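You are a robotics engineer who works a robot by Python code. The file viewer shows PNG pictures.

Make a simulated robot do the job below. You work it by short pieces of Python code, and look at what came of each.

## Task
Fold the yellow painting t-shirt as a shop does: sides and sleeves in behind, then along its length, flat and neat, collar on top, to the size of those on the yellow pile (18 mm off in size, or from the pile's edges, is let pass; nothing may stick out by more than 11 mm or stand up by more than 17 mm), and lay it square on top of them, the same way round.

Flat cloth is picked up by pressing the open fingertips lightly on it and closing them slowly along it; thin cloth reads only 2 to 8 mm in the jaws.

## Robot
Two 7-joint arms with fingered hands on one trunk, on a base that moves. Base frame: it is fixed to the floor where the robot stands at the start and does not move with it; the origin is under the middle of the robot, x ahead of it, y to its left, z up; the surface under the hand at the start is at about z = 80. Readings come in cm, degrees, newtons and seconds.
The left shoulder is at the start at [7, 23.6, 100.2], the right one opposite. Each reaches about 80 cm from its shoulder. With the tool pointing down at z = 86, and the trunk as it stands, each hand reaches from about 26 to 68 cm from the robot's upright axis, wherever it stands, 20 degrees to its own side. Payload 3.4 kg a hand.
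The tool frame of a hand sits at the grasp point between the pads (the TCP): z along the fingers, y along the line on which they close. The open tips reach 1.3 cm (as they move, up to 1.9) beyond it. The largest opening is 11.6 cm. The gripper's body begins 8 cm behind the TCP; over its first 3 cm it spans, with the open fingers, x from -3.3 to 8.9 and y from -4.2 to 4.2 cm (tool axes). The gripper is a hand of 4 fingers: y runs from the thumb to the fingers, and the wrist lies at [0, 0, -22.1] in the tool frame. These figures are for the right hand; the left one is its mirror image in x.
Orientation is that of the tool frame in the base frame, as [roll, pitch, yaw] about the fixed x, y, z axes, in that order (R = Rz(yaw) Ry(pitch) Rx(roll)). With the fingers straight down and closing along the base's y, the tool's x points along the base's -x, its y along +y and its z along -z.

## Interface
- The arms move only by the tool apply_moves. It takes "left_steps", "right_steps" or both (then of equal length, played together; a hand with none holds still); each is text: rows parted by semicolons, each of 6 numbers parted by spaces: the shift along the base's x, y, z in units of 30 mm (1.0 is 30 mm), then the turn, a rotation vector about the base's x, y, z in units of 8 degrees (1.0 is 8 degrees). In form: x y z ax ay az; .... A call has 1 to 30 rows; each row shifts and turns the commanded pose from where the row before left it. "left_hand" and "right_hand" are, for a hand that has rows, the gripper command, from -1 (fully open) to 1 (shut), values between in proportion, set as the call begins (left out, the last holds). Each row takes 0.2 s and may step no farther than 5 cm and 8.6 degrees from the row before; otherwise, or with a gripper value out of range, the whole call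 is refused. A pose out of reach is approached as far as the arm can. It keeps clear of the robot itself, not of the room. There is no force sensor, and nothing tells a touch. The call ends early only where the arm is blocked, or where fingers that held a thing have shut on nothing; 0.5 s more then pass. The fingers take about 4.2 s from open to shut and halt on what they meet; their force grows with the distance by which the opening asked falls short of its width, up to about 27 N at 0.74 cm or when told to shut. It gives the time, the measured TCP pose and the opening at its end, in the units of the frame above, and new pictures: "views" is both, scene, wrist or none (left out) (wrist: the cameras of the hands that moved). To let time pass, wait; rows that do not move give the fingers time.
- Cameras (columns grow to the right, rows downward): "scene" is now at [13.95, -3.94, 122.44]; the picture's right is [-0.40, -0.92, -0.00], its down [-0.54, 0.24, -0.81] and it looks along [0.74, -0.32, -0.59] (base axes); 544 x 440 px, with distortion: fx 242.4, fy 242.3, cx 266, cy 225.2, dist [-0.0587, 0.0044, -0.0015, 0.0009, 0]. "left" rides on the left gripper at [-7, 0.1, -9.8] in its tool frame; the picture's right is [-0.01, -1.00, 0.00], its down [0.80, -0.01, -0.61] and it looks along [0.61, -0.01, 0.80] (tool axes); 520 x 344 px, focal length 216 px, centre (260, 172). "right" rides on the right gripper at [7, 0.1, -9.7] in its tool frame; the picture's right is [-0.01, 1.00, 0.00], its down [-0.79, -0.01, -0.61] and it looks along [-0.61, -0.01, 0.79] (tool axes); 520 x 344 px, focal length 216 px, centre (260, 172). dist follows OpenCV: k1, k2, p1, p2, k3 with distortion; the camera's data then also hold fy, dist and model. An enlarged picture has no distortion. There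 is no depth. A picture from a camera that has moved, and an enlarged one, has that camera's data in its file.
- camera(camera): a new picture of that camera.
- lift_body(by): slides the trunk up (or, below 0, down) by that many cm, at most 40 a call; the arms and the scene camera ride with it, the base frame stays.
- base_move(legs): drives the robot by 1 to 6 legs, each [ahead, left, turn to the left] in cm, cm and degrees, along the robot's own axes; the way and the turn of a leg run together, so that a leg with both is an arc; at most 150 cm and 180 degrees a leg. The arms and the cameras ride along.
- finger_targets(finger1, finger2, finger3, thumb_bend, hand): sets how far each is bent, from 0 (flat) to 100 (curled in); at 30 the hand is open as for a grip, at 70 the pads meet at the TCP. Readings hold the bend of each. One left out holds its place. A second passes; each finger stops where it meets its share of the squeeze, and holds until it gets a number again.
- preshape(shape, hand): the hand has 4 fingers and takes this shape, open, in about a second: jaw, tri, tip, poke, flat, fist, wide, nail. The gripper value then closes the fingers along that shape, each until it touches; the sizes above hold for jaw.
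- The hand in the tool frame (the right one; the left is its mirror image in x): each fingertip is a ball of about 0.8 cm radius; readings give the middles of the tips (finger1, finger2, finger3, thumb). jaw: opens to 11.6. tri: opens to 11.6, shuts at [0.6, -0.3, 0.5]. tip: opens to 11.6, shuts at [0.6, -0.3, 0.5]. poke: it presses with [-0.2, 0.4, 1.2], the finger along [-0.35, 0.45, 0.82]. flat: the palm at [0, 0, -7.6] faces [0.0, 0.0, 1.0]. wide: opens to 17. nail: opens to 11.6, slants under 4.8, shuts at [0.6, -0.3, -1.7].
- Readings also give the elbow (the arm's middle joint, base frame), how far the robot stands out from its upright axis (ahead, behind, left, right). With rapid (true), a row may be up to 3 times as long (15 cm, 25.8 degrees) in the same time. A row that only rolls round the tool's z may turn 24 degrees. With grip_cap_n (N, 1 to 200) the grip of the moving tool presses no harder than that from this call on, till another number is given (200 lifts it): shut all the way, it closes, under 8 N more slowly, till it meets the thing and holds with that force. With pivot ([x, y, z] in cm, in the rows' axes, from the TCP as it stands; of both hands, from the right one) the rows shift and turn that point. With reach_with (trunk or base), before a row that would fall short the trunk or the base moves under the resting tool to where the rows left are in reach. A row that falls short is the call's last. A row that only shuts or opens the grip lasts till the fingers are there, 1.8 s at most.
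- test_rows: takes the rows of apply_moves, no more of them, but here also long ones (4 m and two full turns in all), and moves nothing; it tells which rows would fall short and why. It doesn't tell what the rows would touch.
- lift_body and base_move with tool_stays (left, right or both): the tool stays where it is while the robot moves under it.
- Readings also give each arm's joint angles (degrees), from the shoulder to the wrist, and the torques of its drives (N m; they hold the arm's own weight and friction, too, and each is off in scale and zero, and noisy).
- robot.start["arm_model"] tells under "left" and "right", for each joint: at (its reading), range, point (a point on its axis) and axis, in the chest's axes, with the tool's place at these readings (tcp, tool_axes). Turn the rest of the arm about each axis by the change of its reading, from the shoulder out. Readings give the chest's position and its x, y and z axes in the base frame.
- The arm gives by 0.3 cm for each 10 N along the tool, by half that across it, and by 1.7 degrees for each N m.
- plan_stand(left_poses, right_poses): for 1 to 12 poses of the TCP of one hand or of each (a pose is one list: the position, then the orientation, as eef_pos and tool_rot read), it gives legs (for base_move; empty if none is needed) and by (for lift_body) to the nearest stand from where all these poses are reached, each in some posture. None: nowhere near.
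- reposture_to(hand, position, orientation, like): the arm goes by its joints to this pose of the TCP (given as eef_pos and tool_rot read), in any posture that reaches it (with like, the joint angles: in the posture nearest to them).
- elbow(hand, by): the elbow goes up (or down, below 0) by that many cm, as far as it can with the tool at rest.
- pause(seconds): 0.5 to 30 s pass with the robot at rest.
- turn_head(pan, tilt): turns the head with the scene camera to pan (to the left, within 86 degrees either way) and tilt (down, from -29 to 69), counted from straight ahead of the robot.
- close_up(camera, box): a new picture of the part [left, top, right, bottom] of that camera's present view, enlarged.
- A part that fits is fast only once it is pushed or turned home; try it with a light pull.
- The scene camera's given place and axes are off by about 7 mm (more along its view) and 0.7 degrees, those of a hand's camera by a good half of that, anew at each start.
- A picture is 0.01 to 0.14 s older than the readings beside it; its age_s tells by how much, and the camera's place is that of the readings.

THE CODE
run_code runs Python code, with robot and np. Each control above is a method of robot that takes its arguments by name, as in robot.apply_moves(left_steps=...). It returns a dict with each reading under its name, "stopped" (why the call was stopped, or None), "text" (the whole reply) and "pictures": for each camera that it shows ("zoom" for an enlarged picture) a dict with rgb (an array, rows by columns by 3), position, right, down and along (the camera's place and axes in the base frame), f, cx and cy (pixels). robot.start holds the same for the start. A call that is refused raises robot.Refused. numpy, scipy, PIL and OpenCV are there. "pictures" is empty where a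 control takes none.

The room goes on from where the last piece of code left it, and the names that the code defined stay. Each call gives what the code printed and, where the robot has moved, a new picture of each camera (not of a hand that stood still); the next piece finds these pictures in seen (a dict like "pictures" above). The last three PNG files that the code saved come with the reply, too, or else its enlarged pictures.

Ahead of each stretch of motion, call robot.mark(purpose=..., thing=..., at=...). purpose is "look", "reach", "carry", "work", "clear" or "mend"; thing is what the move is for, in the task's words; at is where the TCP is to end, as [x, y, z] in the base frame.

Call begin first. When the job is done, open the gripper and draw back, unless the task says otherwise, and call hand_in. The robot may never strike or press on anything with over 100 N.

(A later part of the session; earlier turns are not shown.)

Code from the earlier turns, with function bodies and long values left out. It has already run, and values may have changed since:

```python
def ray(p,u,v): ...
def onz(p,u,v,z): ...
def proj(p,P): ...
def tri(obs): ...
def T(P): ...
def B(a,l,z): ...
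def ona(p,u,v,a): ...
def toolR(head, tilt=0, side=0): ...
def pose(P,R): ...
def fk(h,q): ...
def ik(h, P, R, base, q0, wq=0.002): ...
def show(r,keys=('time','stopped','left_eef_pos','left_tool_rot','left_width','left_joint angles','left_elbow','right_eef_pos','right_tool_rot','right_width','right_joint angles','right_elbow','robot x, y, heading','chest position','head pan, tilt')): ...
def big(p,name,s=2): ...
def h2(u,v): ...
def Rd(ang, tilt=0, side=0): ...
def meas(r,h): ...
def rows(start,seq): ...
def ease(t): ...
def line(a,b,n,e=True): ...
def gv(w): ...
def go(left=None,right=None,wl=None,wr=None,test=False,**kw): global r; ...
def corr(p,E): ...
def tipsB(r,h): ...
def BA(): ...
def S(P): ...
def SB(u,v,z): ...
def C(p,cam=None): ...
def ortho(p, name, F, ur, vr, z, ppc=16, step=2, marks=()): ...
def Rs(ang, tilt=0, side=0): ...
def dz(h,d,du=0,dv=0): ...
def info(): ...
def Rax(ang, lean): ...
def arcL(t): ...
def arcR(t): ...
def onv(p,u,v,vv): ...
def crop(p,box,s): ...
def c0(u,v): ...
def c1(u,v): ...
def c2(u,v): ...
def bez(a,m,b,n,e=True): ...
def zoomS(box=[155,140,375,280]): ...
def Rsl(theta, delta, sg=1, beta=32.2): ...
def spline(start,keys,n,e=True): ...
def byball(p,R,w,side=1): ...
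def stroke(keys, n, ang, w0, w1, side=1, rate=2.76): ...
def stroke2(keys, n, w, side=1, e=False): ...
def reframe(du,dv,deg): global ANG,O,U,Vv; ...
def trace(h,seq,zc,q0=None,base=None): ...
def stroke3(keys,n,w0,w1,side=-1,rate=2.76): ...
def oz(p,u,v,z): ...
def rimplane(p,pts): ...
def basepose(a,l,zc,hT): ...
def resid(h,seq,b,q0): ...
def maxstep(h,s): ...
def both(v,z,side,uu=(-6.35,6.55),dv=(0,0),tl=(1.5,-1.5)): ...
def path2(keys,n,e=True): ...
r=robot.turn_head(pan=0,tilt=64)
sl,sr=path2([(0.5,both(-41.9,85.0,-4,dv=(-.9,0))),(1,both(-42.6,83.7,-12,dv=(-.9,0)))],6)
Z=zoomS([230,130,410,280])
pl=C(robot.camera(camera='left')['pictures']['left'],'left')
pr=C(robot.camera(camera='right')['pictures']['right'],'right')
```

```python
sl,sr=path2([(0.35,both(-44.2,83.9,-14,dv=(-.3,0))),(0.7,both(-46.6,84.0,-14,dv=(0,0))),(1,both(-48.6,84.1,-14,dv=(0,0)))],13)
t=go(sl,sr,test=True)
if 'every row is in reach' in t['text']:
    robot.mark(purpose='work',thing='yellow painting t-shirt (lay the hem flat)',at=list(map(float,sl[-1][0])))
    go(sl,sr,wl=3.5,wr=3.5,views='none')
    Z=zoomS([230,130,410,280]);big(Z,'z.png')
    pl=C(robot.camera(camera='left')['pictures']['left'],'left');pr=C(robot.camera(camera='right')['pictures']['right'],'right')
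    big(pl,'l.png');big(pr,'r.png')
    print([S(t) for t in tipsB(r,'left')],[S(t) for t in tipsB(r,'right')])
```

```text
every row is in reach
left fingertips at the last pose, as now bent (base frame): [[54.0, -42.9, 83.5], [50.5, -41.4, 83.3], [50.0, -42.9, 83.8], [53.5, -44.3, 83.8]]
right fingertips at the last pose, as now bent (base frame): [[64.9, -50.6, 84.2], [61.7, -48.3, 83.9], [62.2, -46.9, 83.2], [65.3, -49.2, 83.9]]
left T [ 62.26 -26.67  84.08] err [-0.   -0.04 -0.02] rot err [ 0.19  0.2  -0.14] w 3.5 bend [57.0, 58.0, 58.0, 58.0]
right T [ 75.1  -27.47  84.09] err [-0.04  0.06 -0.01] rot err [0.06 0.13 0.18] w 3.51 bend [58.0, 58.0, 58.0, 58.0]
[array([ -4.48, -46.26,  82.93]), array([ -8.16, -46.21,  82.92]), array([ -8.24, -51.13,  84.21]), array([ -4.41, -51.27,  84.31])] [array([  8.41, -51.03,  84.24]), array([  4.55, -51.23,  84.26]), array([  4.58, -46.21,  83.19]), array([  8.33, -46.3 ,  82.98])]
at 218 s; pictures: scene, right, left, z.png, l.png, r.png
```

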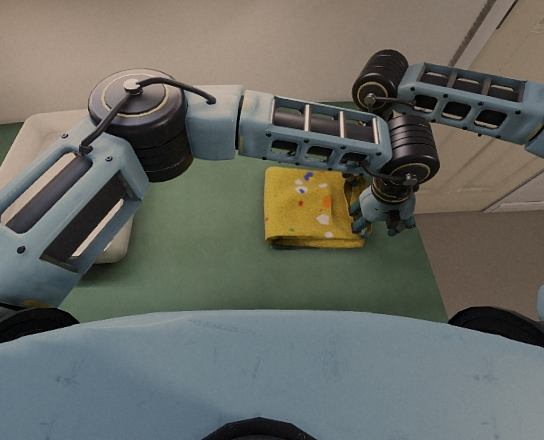

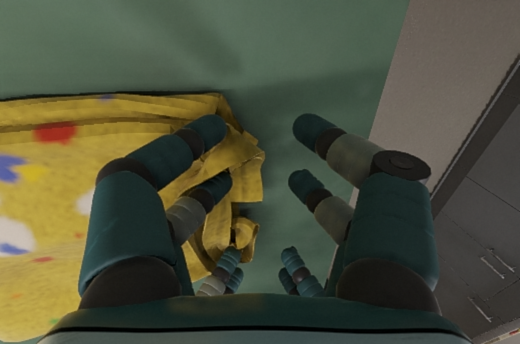

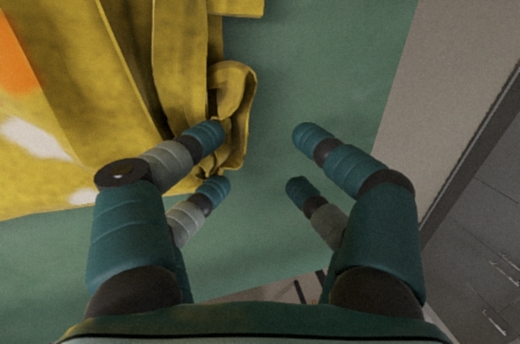

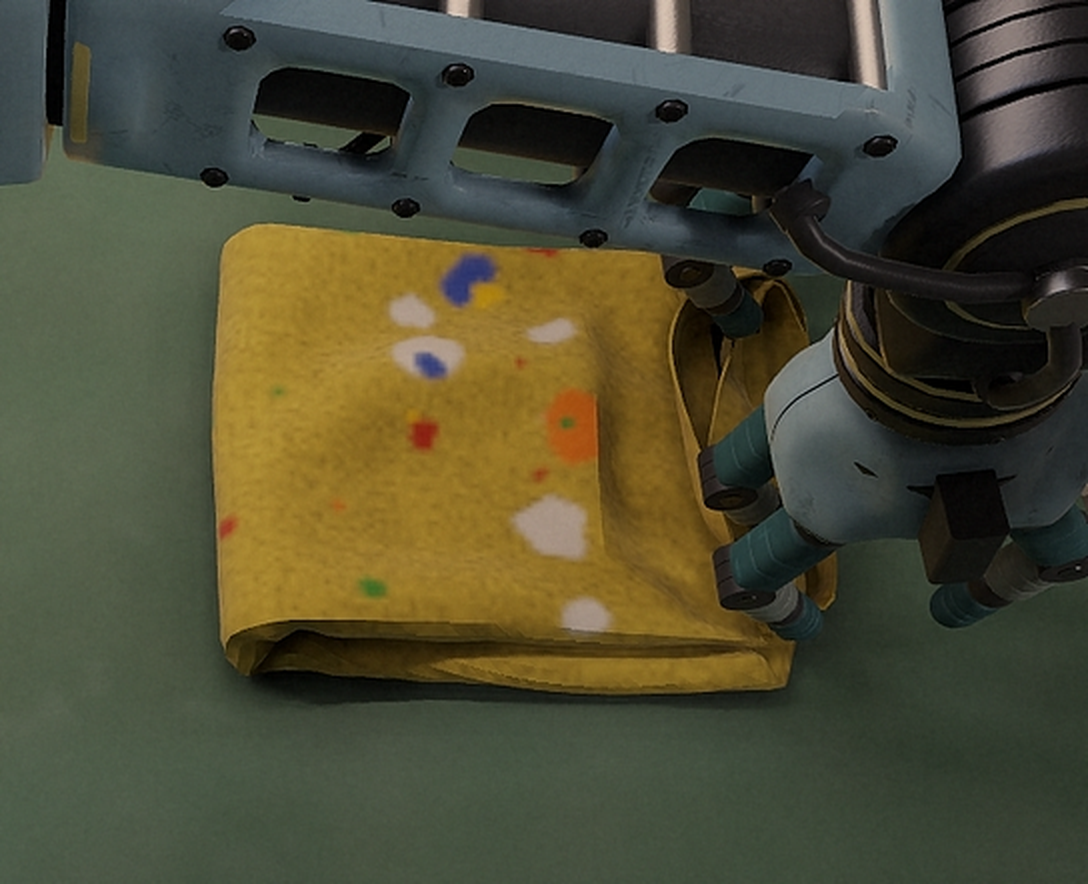

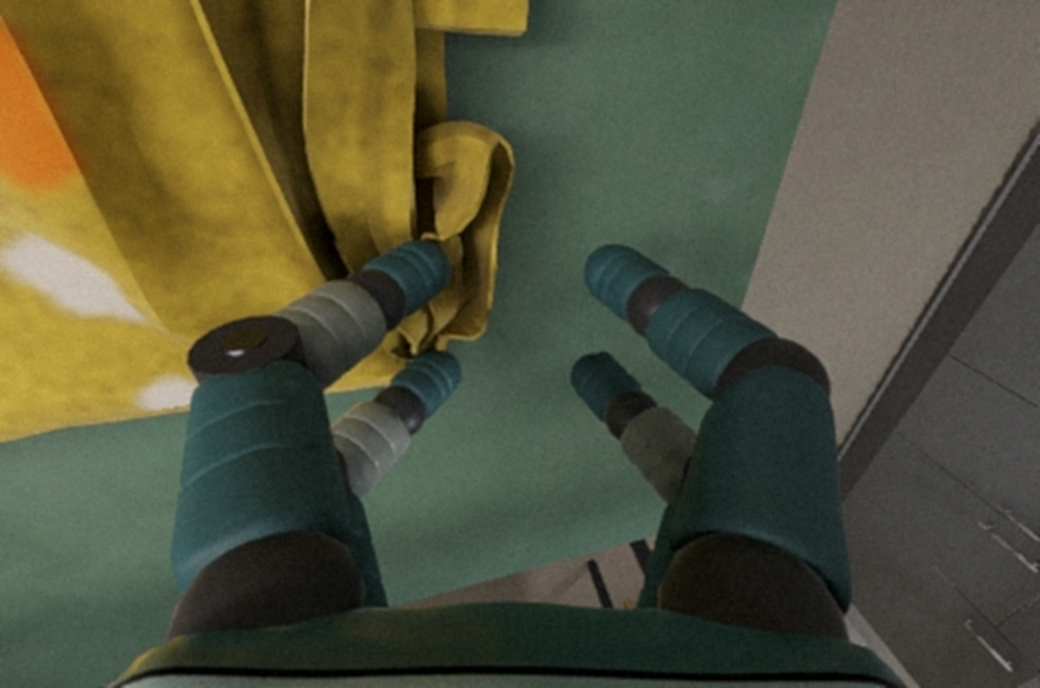

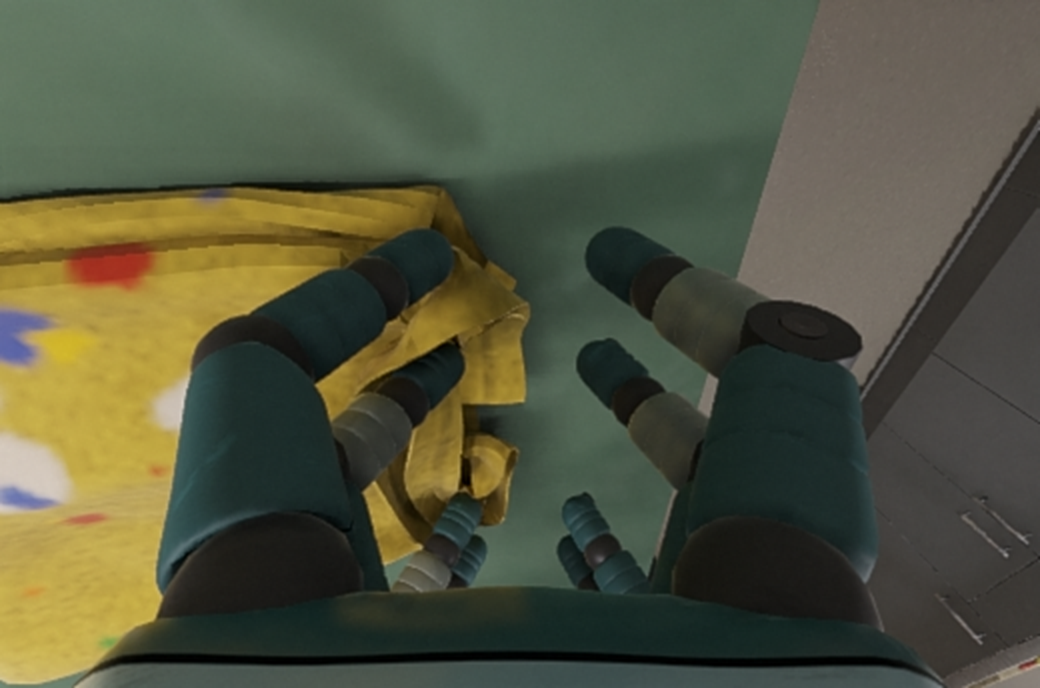

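```python
sl,sr=path2([(0.16,both(-50.2,84.5,-20)),(0.3,both(-50.9,86.6,-23)),(0.48,both(-46.5,90.0,-21)),(0.78,both(-33,91,-17,uu=(-6.7,6.8))),(1,both(-26.5,88.5,-15,uu=(-6.8,6.9)))],20)
print(maxstep('left',sl),maxstep('right',sr))
for p,_ in sl: print(S(p).round(1),end=' ')
t=go(sl,sr,test=True)
```

```text
(np.float64(3.1663107143803813), np.float64(1.7229290409067926)) (np.float64(3.165732853542762), np.float64(1.7229290409067926))
[ -6.4 -48.9  84.1] [ -6.4 -49.3  84.2] [ -6.4 -49.7  84.3] [ -6.4 -50.1  84.4] [ -6.4 -50.4  84.8] [ -6.4 -50.8  85.7] [ -6.3 -50.9  86.8] [ -6.3 -49.9  88.1] [ -6.3 -48.   89.5] [ -6.4 -45.8  90.1] [ -6.4 -43.1  90.5] [ -6.5 -40.   90.7] [ -6.6 -36.8  90.9] [ -6.7 -34.1  91. ] [ -6.7 -32.1  91. ] [ -6.7 -30.4  90.6] [ -6.8 -29.   90.1] [ -6.8 -27.9  89.5] [ -6.8 -27.1  88.9] [ -6.8 -26.5  88.5] every row is in reach
left fingertips at the last pose, as now bent (base frame): [[61.8, -21.4, 87.4], [58.3, -20.1, 87.3], [56.5, -24.7, 88.8], [60.0, -26.1, 88.8]]
right fingertips at the last pose, as now bent (base frame): [[72.8, -30.9, 88.7], [69.2, -29.7, 88.8], [71.0, -25.0, 87.5], [74.5, -26.4, 87.3]]
at 218 s; pictures: scene
```

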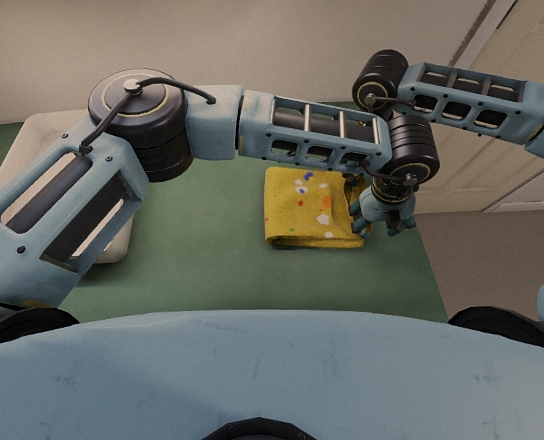

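```python
robot.mark(purpose='reach',thing='yellow painting t-shirt (at its length fold)',at=list(map(float,sl[-1][0])))
go(sl,sr,views='none')
Z=zoomS([230,130,410,280]);big(Z,'z.png')
pl=C(robot.camera(camera='left')['pictures']['left'],'left');pr=C(robot.camera(camera='right')['pictures']['right'],'right')
big(pl,'l.png');big(pr,'r.png')
print([S(t) for t in tipsB(r,'left')],[S(t) for t in tipsB(r,'right')])
```

```text
left T [63.35 -4.5  88.52] err [-0.01  0.05  0.02] rot err [0.02 0.04 0.23] w 3.5 bend [57.0, 58.0, 58.0, 58.0]
right T [77.06 -5.51 88.52] err [0.02 0.   0.02] rot err [-0.07  0.08 -0.09] w 3.51 bend [58.0, 58.0, 58.0, 58.0]
[array([ -4.96, -24.08,  87.33]), array([ -8.64, -24.05,  87.31]), array([ -8.69, -28.95,  88.69]), array([ -4.86, -29.06,  88.81])] [array([  8.81, -28.99,  88.72]), array([  4.95, -29.17,  88.74]), array([  5.01, -24.17,  87.57]), array([  8.75, -24.28,  87.37])]
at 223 s; pictures: scene, right, left, z.png, l.png, r.png
```

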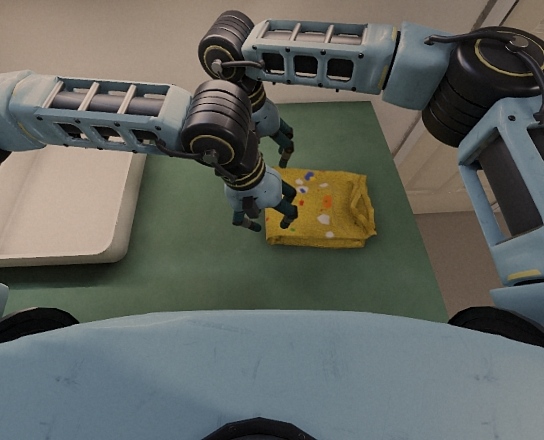

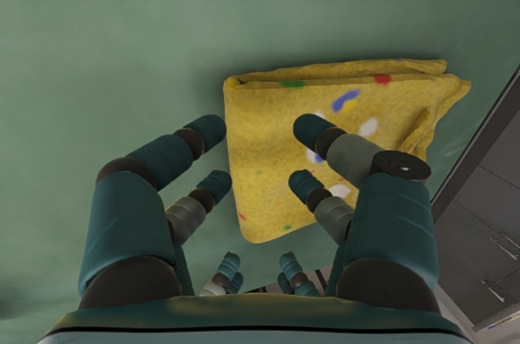

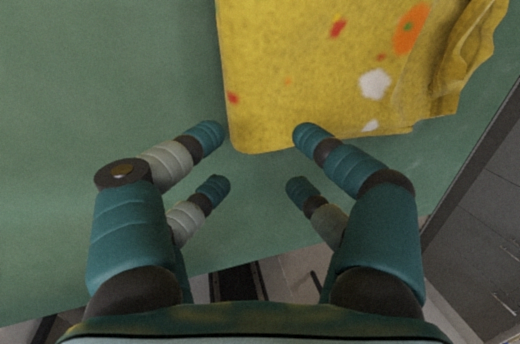

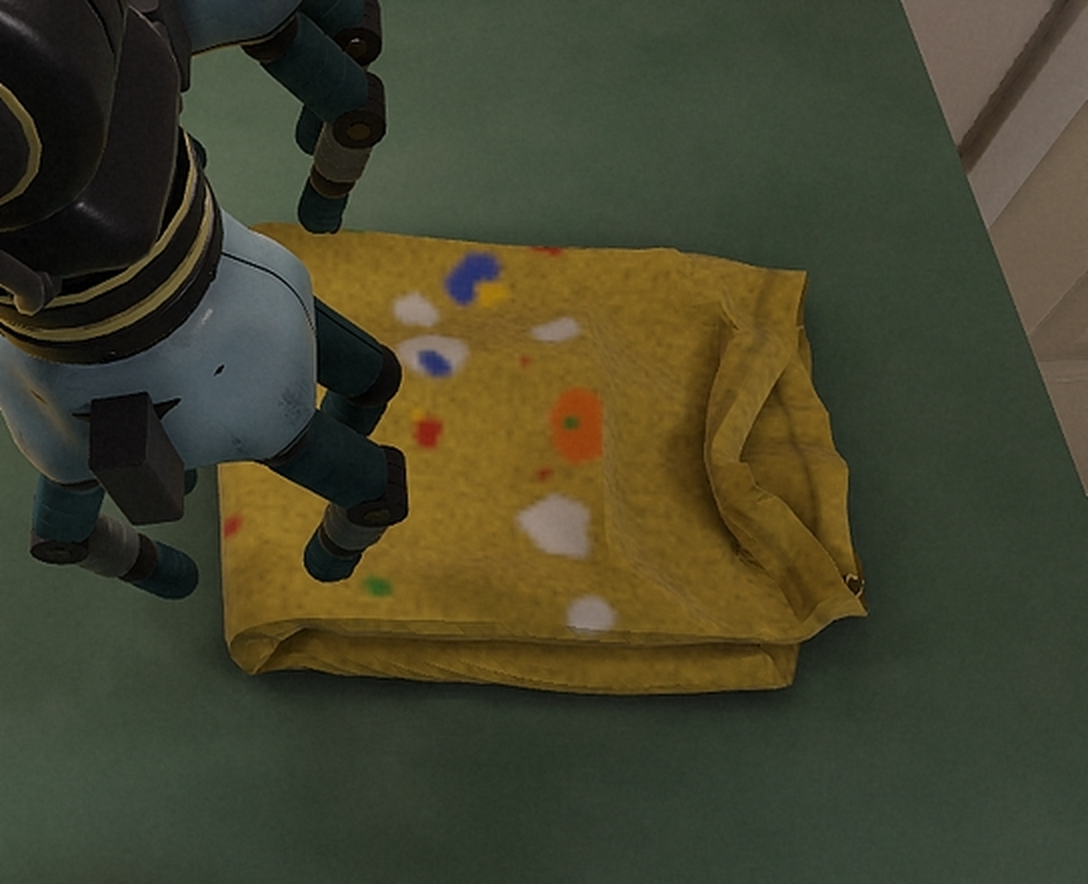

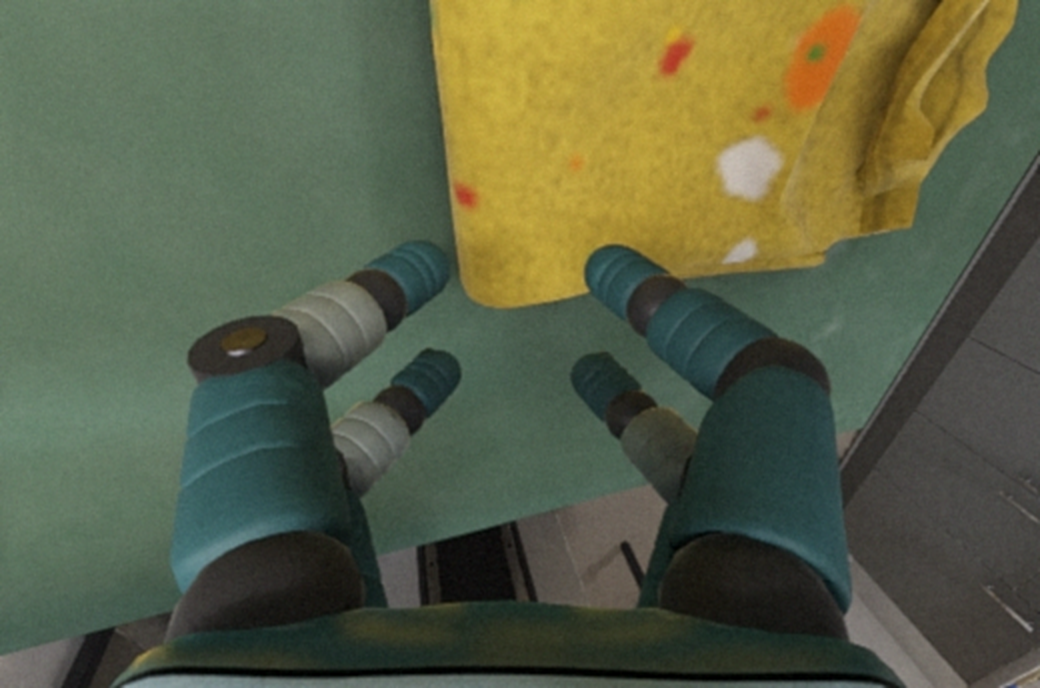

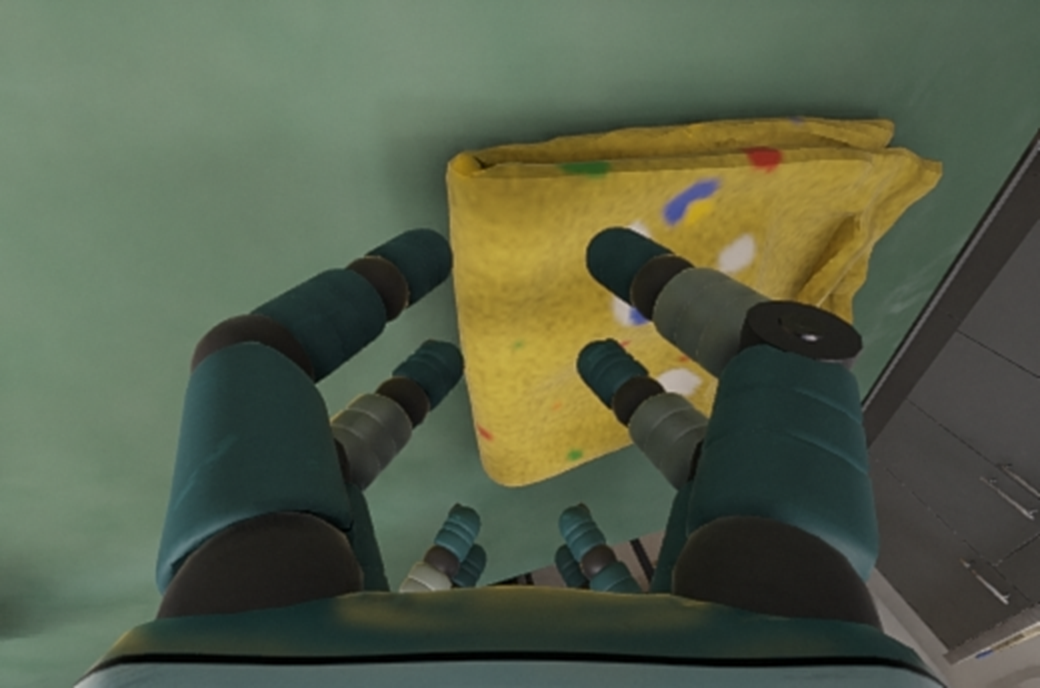

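```python
for nm,o in {'near hem corner':[(Z,(866,612)),(pl,(912,228))],'far hem corner':[(Z,(806,271)),(pr,(941,163))],'near shoulder':[(Z,(790,686)),(pl,(822,263))],
  'red on fold':[(Z,(233,524)),(pl,(465,196)),(pr,(485,433))],'small orange':[(pl,(576,162)),(pr,(557,407))],'green':[(Z,(377,586)),(pr,(575,455))],'orange dot':[(Z,(571,422)),(pl,(816,52))],'far red':[(Z,(546,249)),(pr,(765,158))]}.items():
    X,e=tri([(p,*h2(*q)) for p,q in o]);print(nm,S(X),e)
print('far shoulder',S(onz(pr,*h2(892,122),80.4)))
for q in [(447,165),(450,250),(465,360),(482,460)]: print('R edge',q,[S(onz(pr,*h2(*q),z)).round(2) for z in (81,82,83)])
for q in [(433,10),(445,150),(460,280),(495,306)]: print('L edge',q,[S(onz(pl,*h2(*q),z)).round(2) for z in (81,82,83)])
z2=C(robot.close_up(camera='right',box=[210,50,310,120])['pictures']['zoom'],'right');big(z2,'r.png')
z3=zoomS([255,215,305,255]);big(z3,'z.png')
ortho(Z,'o.png',SB,(-14,14),(-54,-20),82,ppc=24)
```

```text
near hem corner [ -7.65 -48.67  82.63] [0.17, 0.17]
far hem corner [  7.7  -49.4   82.02] [0.0, 0.0]
near shoulder [ -9.99 -46.05  81.02] [0.02, 0.02]
red on fold [ -4.46 -25.95  82.63] [0.11, 0.18, 0.15]
small orange [ -3.7  -30.13  82.39] [0.1, 0.1]
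green [ -7.16 -31.05  83.31] [0.03, 0.03]
orange dot [ -0.2  -38.73  83.05] [0.02, 0.02]
far red [  8.77 -38.87  82.03] [0.01, 0.01]
far shoulder [  9.33 -47.13  80.4 ]
R edge (447, 165) [array([  9.31, -25.56,  81.  ]), array([  9.6 , -25.46,  82.  ]), array([  9.88, -25.36,  83.  ])]
R edge (450, 250) [array([  5.89, -25.29,  81.  ]), array([  6.38, -25.21,  82.  ]), array([  6.87, -25.12,  83.  ])]
R edge (465, 360) [array([ -0.26, -25.38,  81.  ]), array([  0.59, -25.29,  82.  ]), array([  1.45, -25.2 ,  83.  ])]
R edge (482, 460) [array([ -8.76, -25.72,  81.  ]), array([ -7.4 , -25.61,  82.  ]), array([ -6.04, -25.5 ,  83.  ])]
L edge (433, 10) [array([  0.67, -25.54,  81.  ]), array([  0.64, -25.44,  82.  ]), array([  0.6 , -25.35,  83.  ])]
L edge (445, 150) [array([ -3.42, -25.58,  81.  ]), array([ -3.22, -25.48,  82.  ]), array([ -3.01, -25.38,  83.  ])]
L edge (460, 280) [array([ -8.78, -25.8 ,  81.  ]), array([ -8.27, -25.68,  82.  ]), array([ -7.75, -25.57,  83.  ])]
L edge (495, 306) [array([-10.32, -27.35,  81.  ]), array([ -9.72, -27.15,  82.  ]), array([ -9.11, -26.95,  83.  ])]
at 223 s; pictures: r.png, z.png, o.png
```

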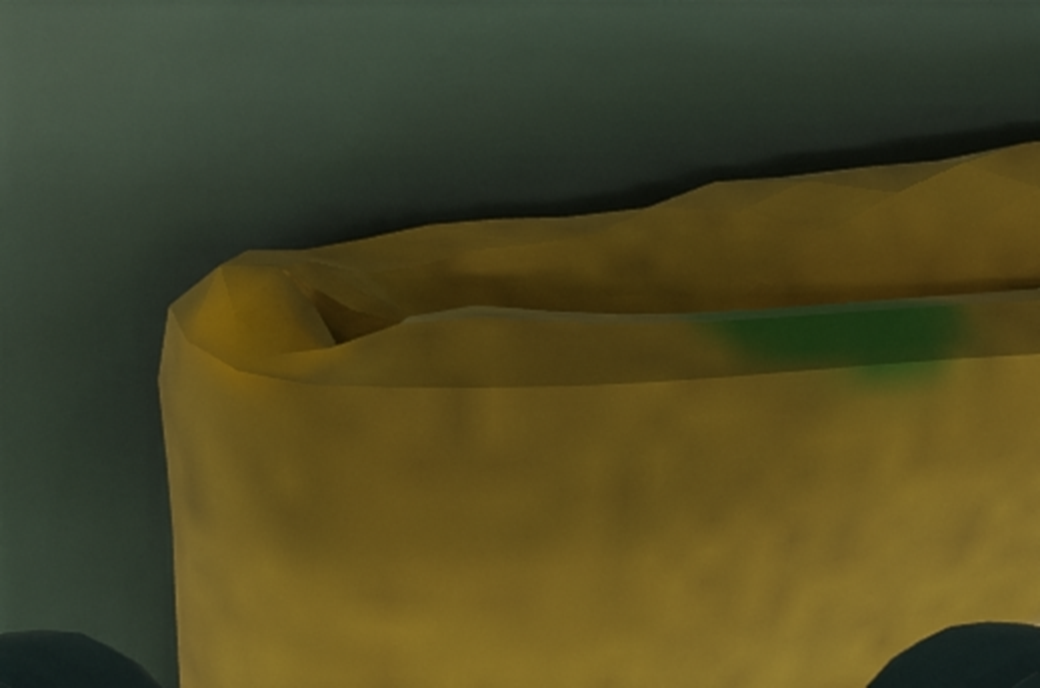

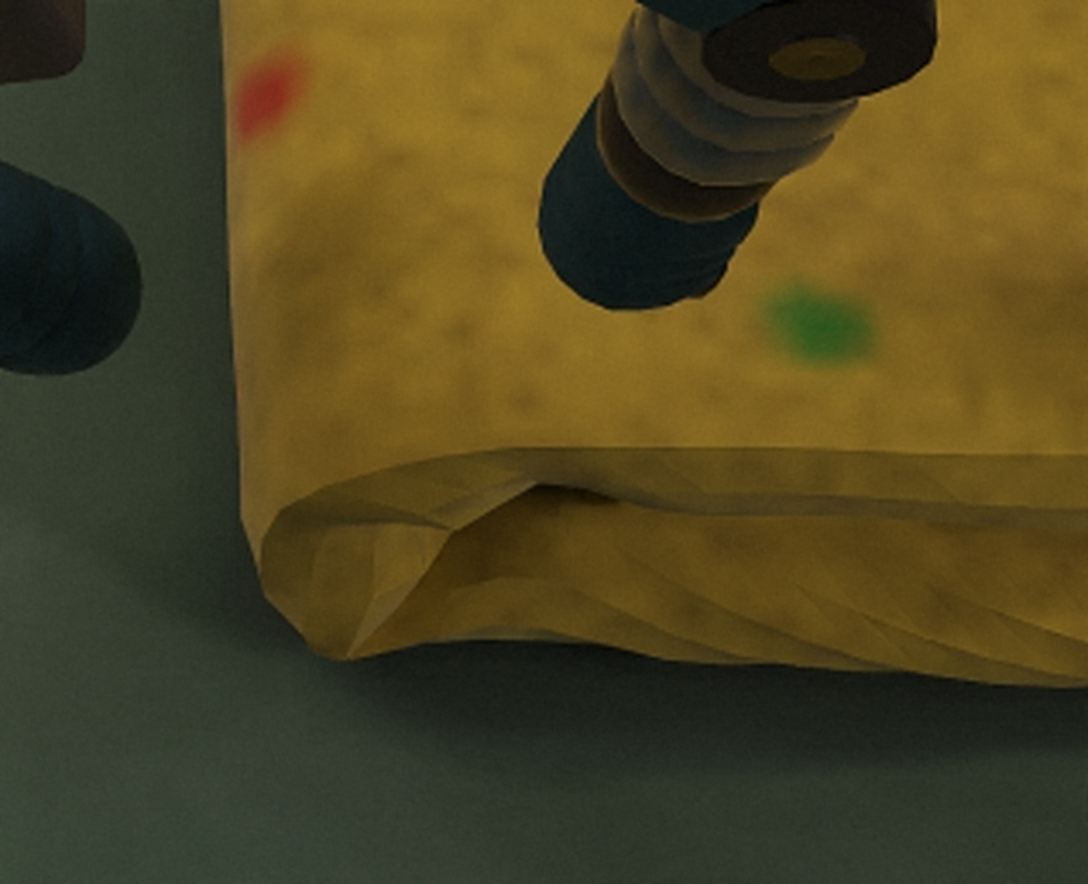

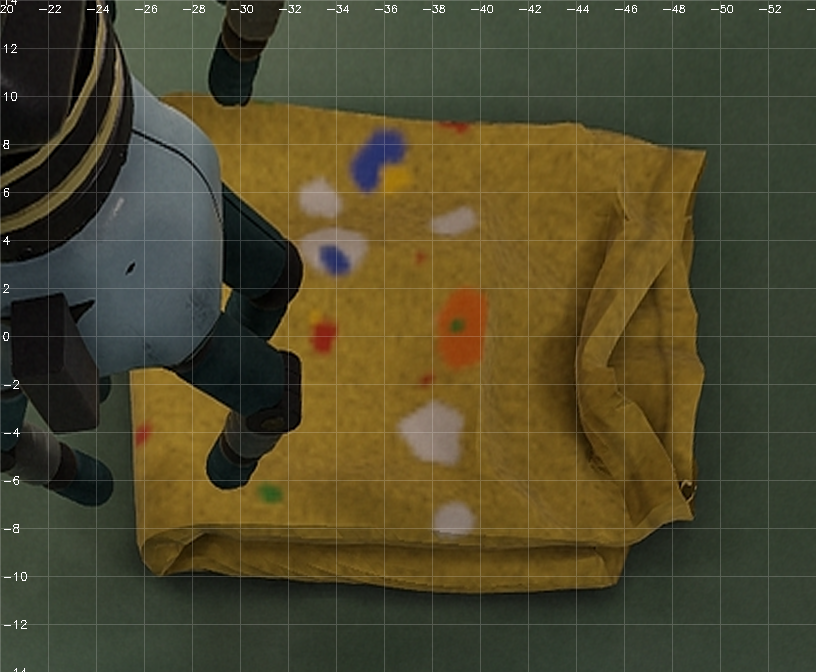

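```python
UU=(-6.3,6.6)
sl,sr=path2([(0.6,both(-26.1,84.2,-15,uu=UU)),(1,both(-26.08,82.13,-15,uu=UU))],9)
print(maxstep('left',sl))
robot.mark(purpose='reach',thing='yellow painting t-shirt (at its length fold)',at=list(map(float,sl[-1][0])))
go(sl,sr,wl=3.85,wr=3.85,views='none')
Z=zoomS([230,130,410,280]);big(Z,'z.png')
pl=C(robot.camera(camera='left')['pictures']['left'],'left');pr=C(robot.camera(camera='right')['pictures']['right'],'right')
big(pl,'l.png');big(pr,'r.png')
print([S(t) for t in tipsB(r,'left')],[S(t) for t in tipsB(r,'right')])
```

```text
(np.float64(0.9745461559105346), np.float64(0.0))
left T [63.89 -4.15 82.19] err [0.   0.02 0.06] rot err [0.02 0.04 0.13] w 3.82 bend [57.0, 57.0, 57.0, 57.0]
right T [76.77 -5.09 82.15] err [ 0.01 -0.02  0.02] rot err [-0.07  0.08 -0.09] w 3.88 bend [57.0, 57.0, 57.0, 57.0]
[array([ -4.44, -23.48,  81.04]), array([ -8.18, -23.61,  80.93]), array([ -8.22, -28.83,  82.38]), array([ -4.39, -28.87,  82.47])] [array([  8.46, -28.86,  82.43]), array([  4.68, -28.81,  82.41]), array([  4.78, -23.59,  81.11]), array([  8.33, -23.65,  80.92])]
at 226 s; pictures: scene, right, left, z.png, l.png, r.png
```

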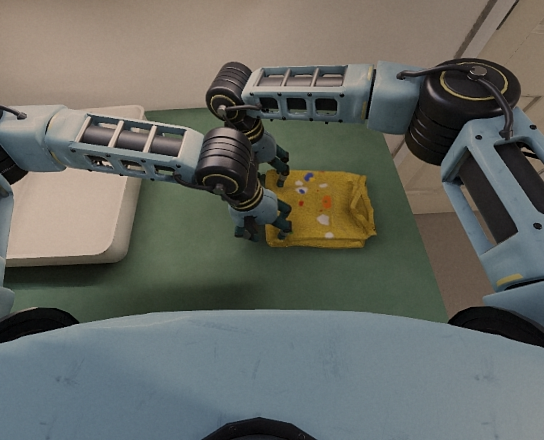

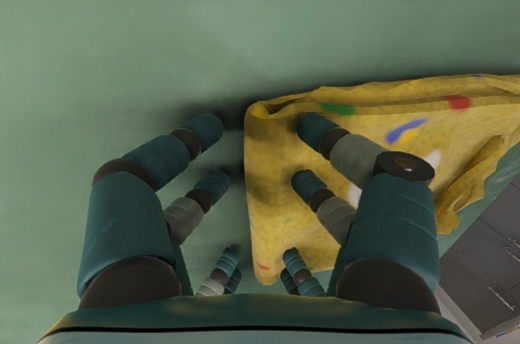

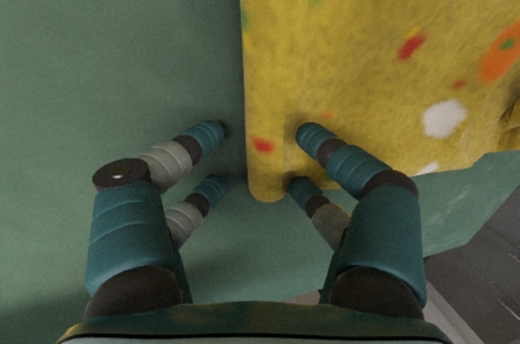

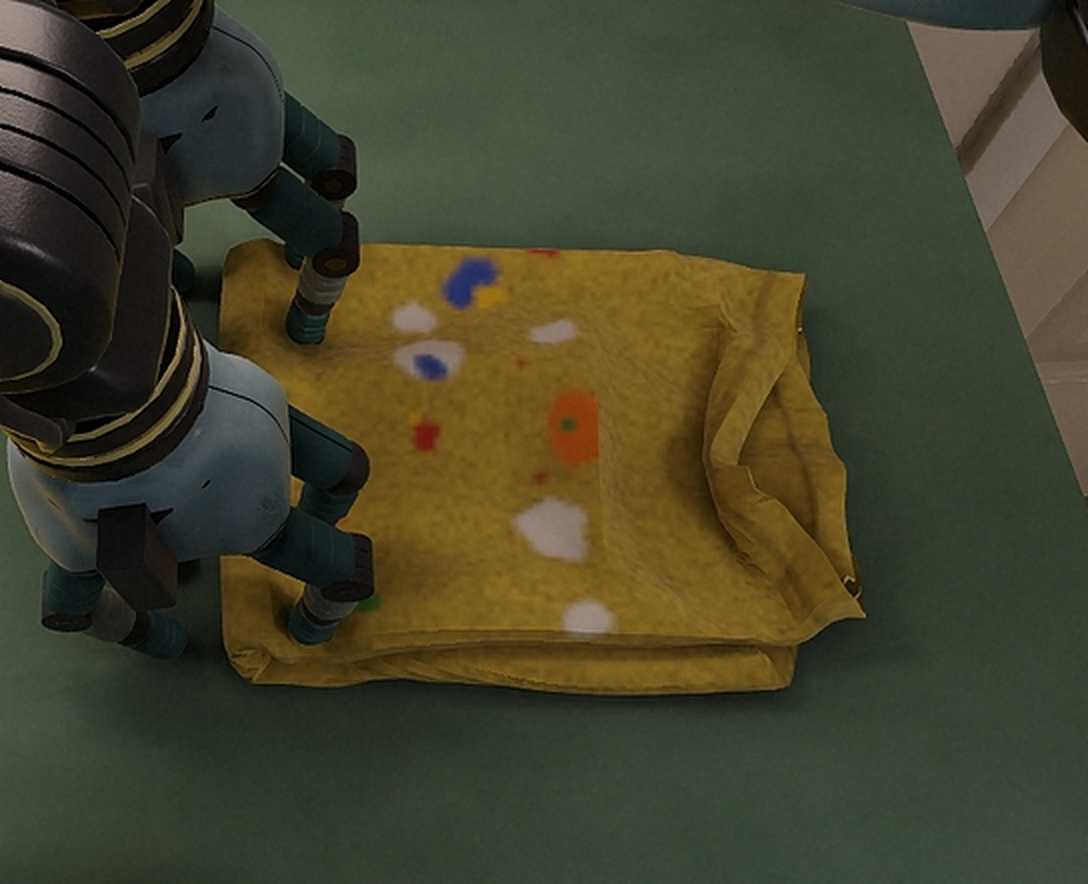

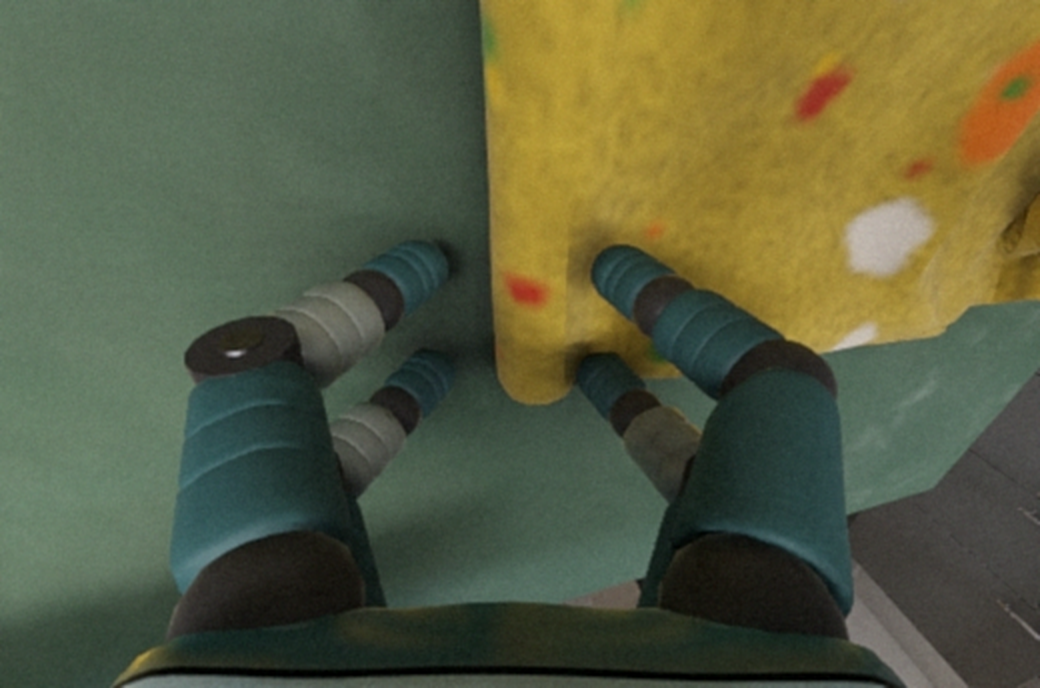

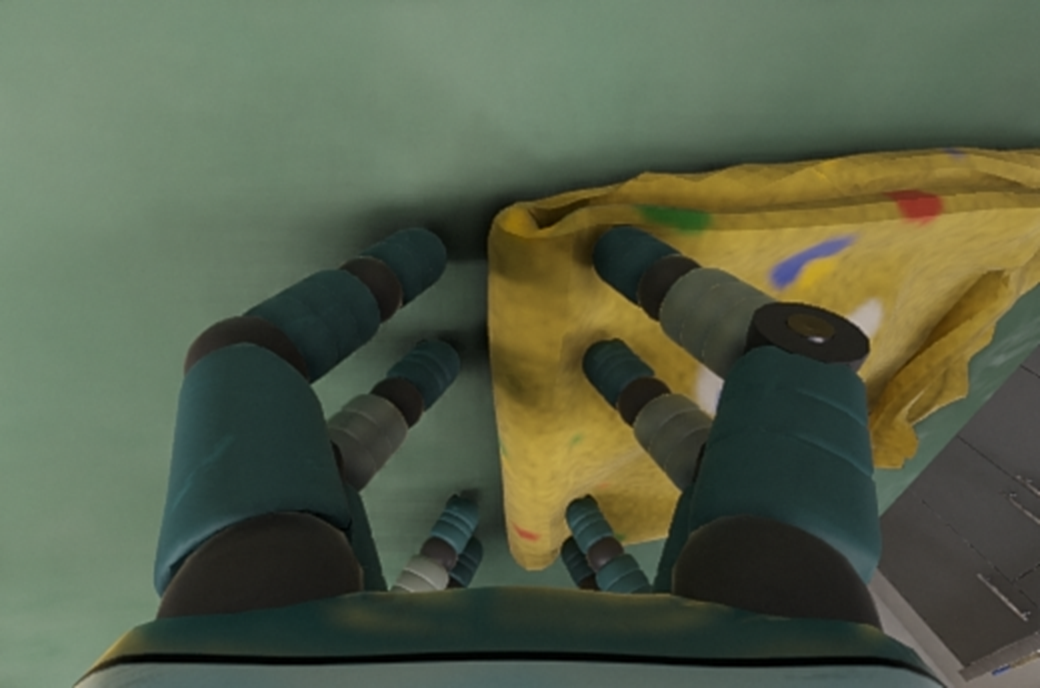

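```python
sl,sr=path2([(1,both(-25.9,81.85,-24,uu=UU))],7,e=False)
sl=list(sl)+[sl[-1]]*3;sr=list(sr)+[sr[-1]]*3
robot.mark(purpose='reach',thing='yellow painting t-shirt (pinch its length fold)',at=list(map(float,sl[-1][0])))
print(gv(0),gv(-1))
go(sl,sr,wl=0,wr=0,views='none')
Z=zoomS([230,130,410,280]);big(Z,'z.png')
pl=C(robot.camera(camera='left')['pictures']['left'],'left');pr=C(robot.camera(camera='right')['pictures']['right'],'right')
big(pl,'l.png');big(pr,'r.png')
print([S(t) for t in tipsB(r,'left')],[S(t) for t in tipsB(r,'right')])
```

```text
1.0 1.0
left T [63.85 -4.11 82.06] err [-0.06 -0.12  0.21] rot err [-0.16  0.13  0.1 ] w 0.19 bend [71.0, 71.0, 66.0, 68.0]
right T [76.74 -5.   81.99] err [-0.03 -0.11  0.14] rot err [-0.04  0.15  0.03] w 0.0 bend [64.0, 71.0, 68.0, 70.0]
[array([ -4.44, -25.68,  81.39]), array([ -8.24, -25.85,  81.41]), array([ -8.22, -27.47,  82.02]), array([ -4.48, -27.38,  82.22])] [array([  8.43, -27.58,  82.2 ]), array([  4.65, -26.69,  81.84]), array([  4.65, -25.02,  81.28]), array([  8.32, -26.05,  81.43])]
at 229 s; pictures: scene, right, left, z.png, l.png, r.png
```

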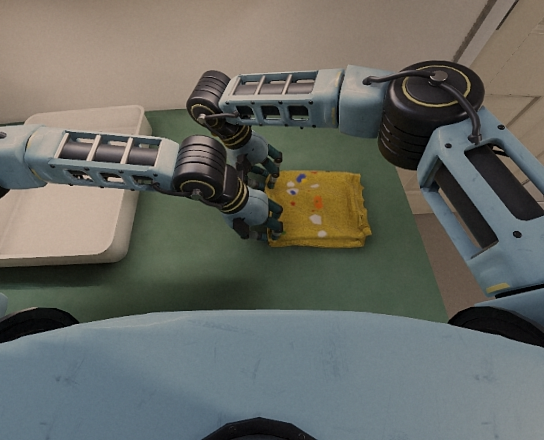

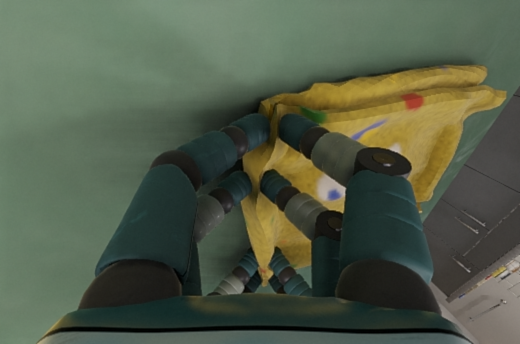

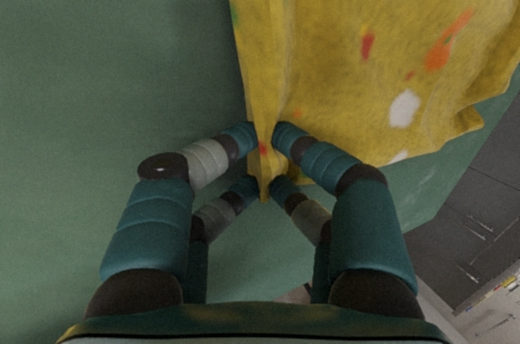

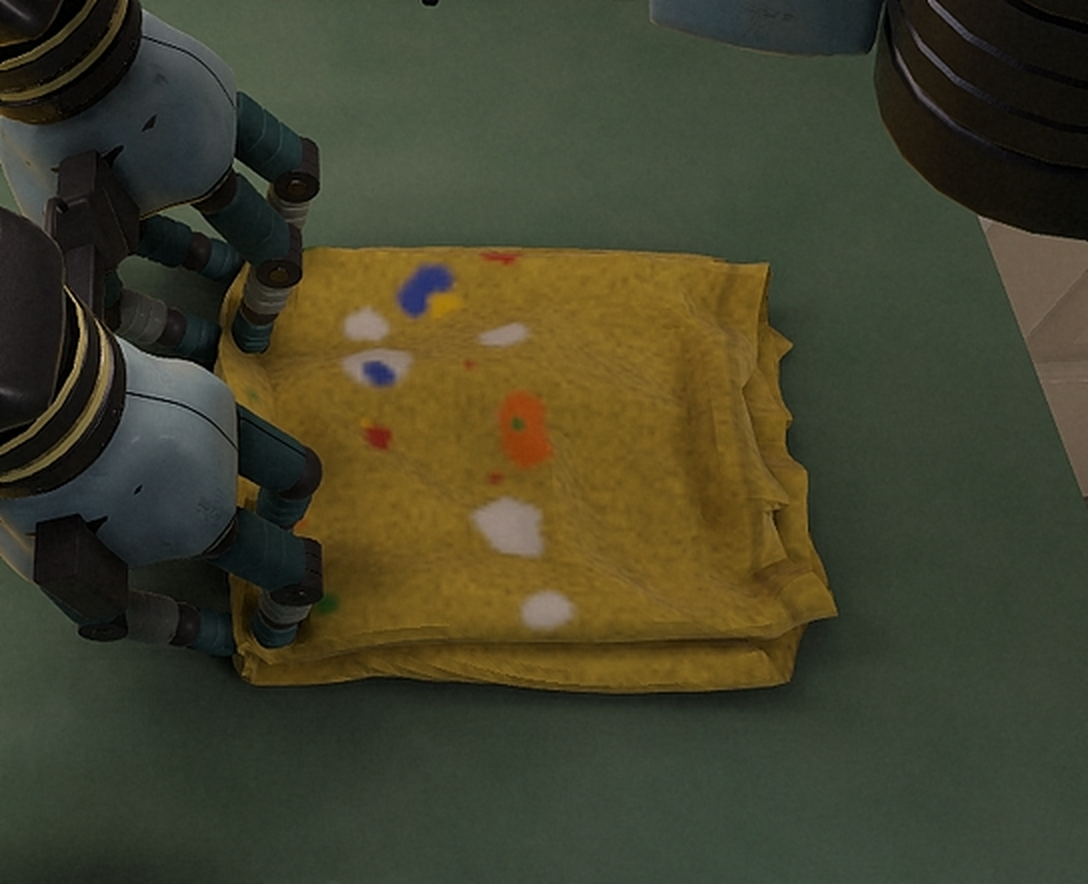

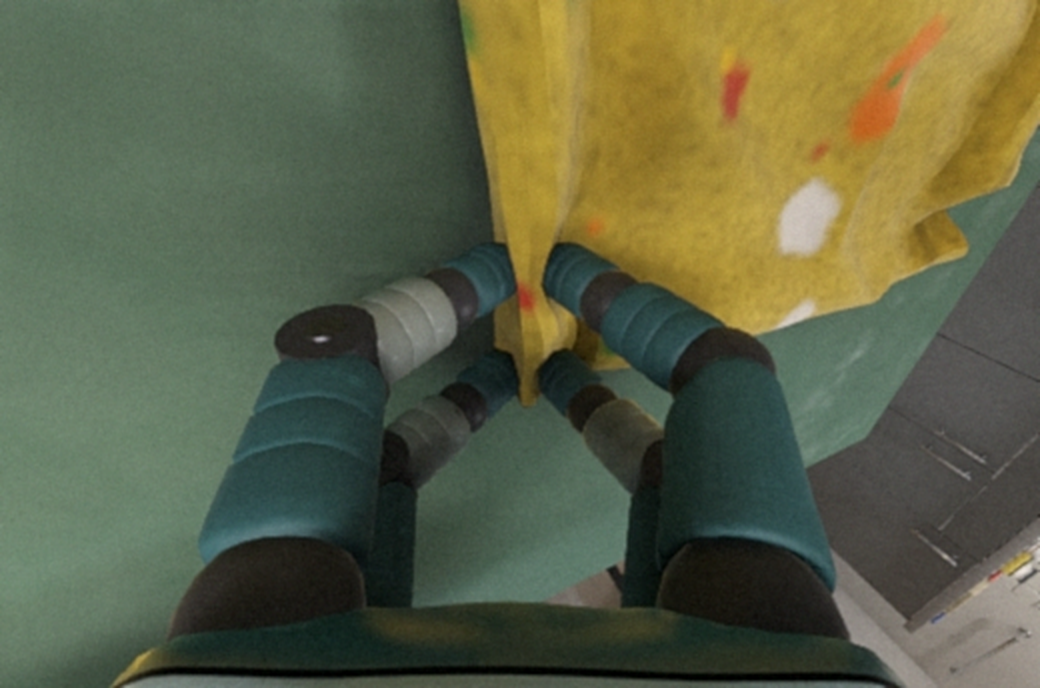

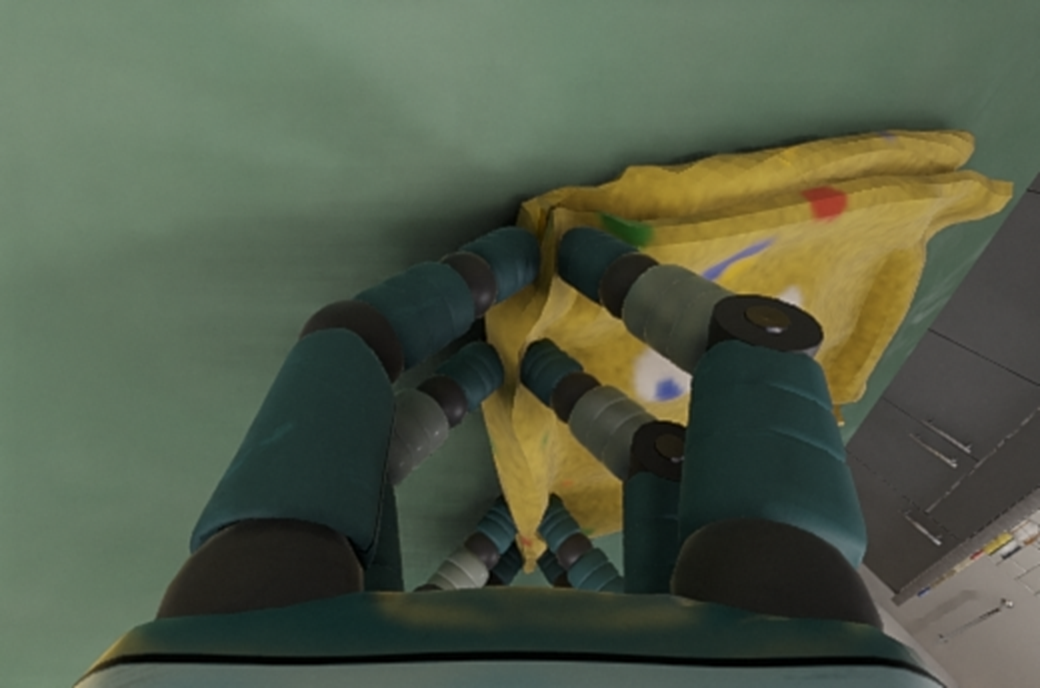

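```python
print(r['left_joint angles'],r['right_joint angles'],r['chest position'],r['robot x, y, heading'],r['trunk travel left (down, up)'],r['stands out'],T(r['left_elbow']),T(r['right_elbow']))
for h in ('left','right'):
    print([ (j['range']) for j in robot.start['arm_model'][h]['joints']] if 'joints' in robot.start['arm_model'][h] else robot.start['arm_model'][h])
```

```text
[84.4, 38.6, -100.9, 128.0, -104.4, 57.3, 1.3] [89.8, -4.8, -105.2, 66.6, -90.3, 99.3, -18.2] [29.29, -10.61, 110.22] [29.0, -10.35, -20.7] [-60.8, 33.2] [56.0, 26.0, 45.0, 29.0] [ 63.1  35.  107.4] [ 63.73 -22.14 109.4 ]
{'at': [119.88, -6.78, -90.24, 23.5, -73.66, 115.18, -56.09], 'range': [[-66.0, 170.0], [-23.0, 147.0], [-147.0, 147.0], [2.0, 144.0], [-164.0, 164.0], [-115.0, 115.0], [-172.0, 172.0]], 'point': [[6.74, 17.06, 0.0], [6.74, 23.75, -0.01], [13.79, 22.78, 4.07], [29.97, 17.69, 13.41], [38.48, 15.28, 18.33], [53.93, 4.88, 27.24], [53.96, 4.86, 21.74]], 'axis': [[0.0, -1.0, 0.0014], [-0.5005, 0.0012, 0.8658], [-0.8597, 0.1174, -0.4971], [0.5009, 0.003, -0.8655], [-0.7485, 0.5036, -0.4314], [0.5579, 0.8299, 0.0007], [-0.006, 0.0031, 1.0]], 'slides': [False, False, False, False, False, False, False], 'tcp': [54.06, 4.81, 5.1], 'tool_axes': [[-1.0, 0.0001, -0.006], [0.0001, 1.0, -0.0031], [0.006, -0.0031, -1.0]]}
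{'at': [154.09, 66.76, -115.62, 107.15, -56.25, 115.21, 132.45], 'range': [[-66.0, 170.0], [-23.0, 147.0], [-147.0, 147.0], [2.0, 144.0], [-164.0, 164.0], [-115.0, 115.0], [-172.0, 172.0]], 'point': [[6.74, -16.78, 0.05], [6.74, -23.47, 0.06], [8.15, -31.01, 2.99], [13.58, -47.57, 11.41], [21.15, -43.84, 17.02], [34.88, -31.22, 25.85], [34.91, -31.23, 20.35]], 'axis': [[0.0, -1.0, 0.0014], [0.9006, -0.0006, -0.4346], [0.1715, -0.9184, 0.3567], [-0.6395, 0.1716, 0.7494], [0.6655, 0.6116, 0.4278], [-0.6753, 0.7375, -0.0037], [0.0041, -0.0013, -1.0]], 'slides': [False, False, False, False, False, False, False], 'tcp': [34.97, -31.25, 3.7], 'tool_axes': [[-1.0, -0.0006, -0.0041], [-0.0006, 1.0, -0.0013], [0.0041, -0.0013, -1.0]]}
at 229 s; pictures: none, as the robot has not moved
```

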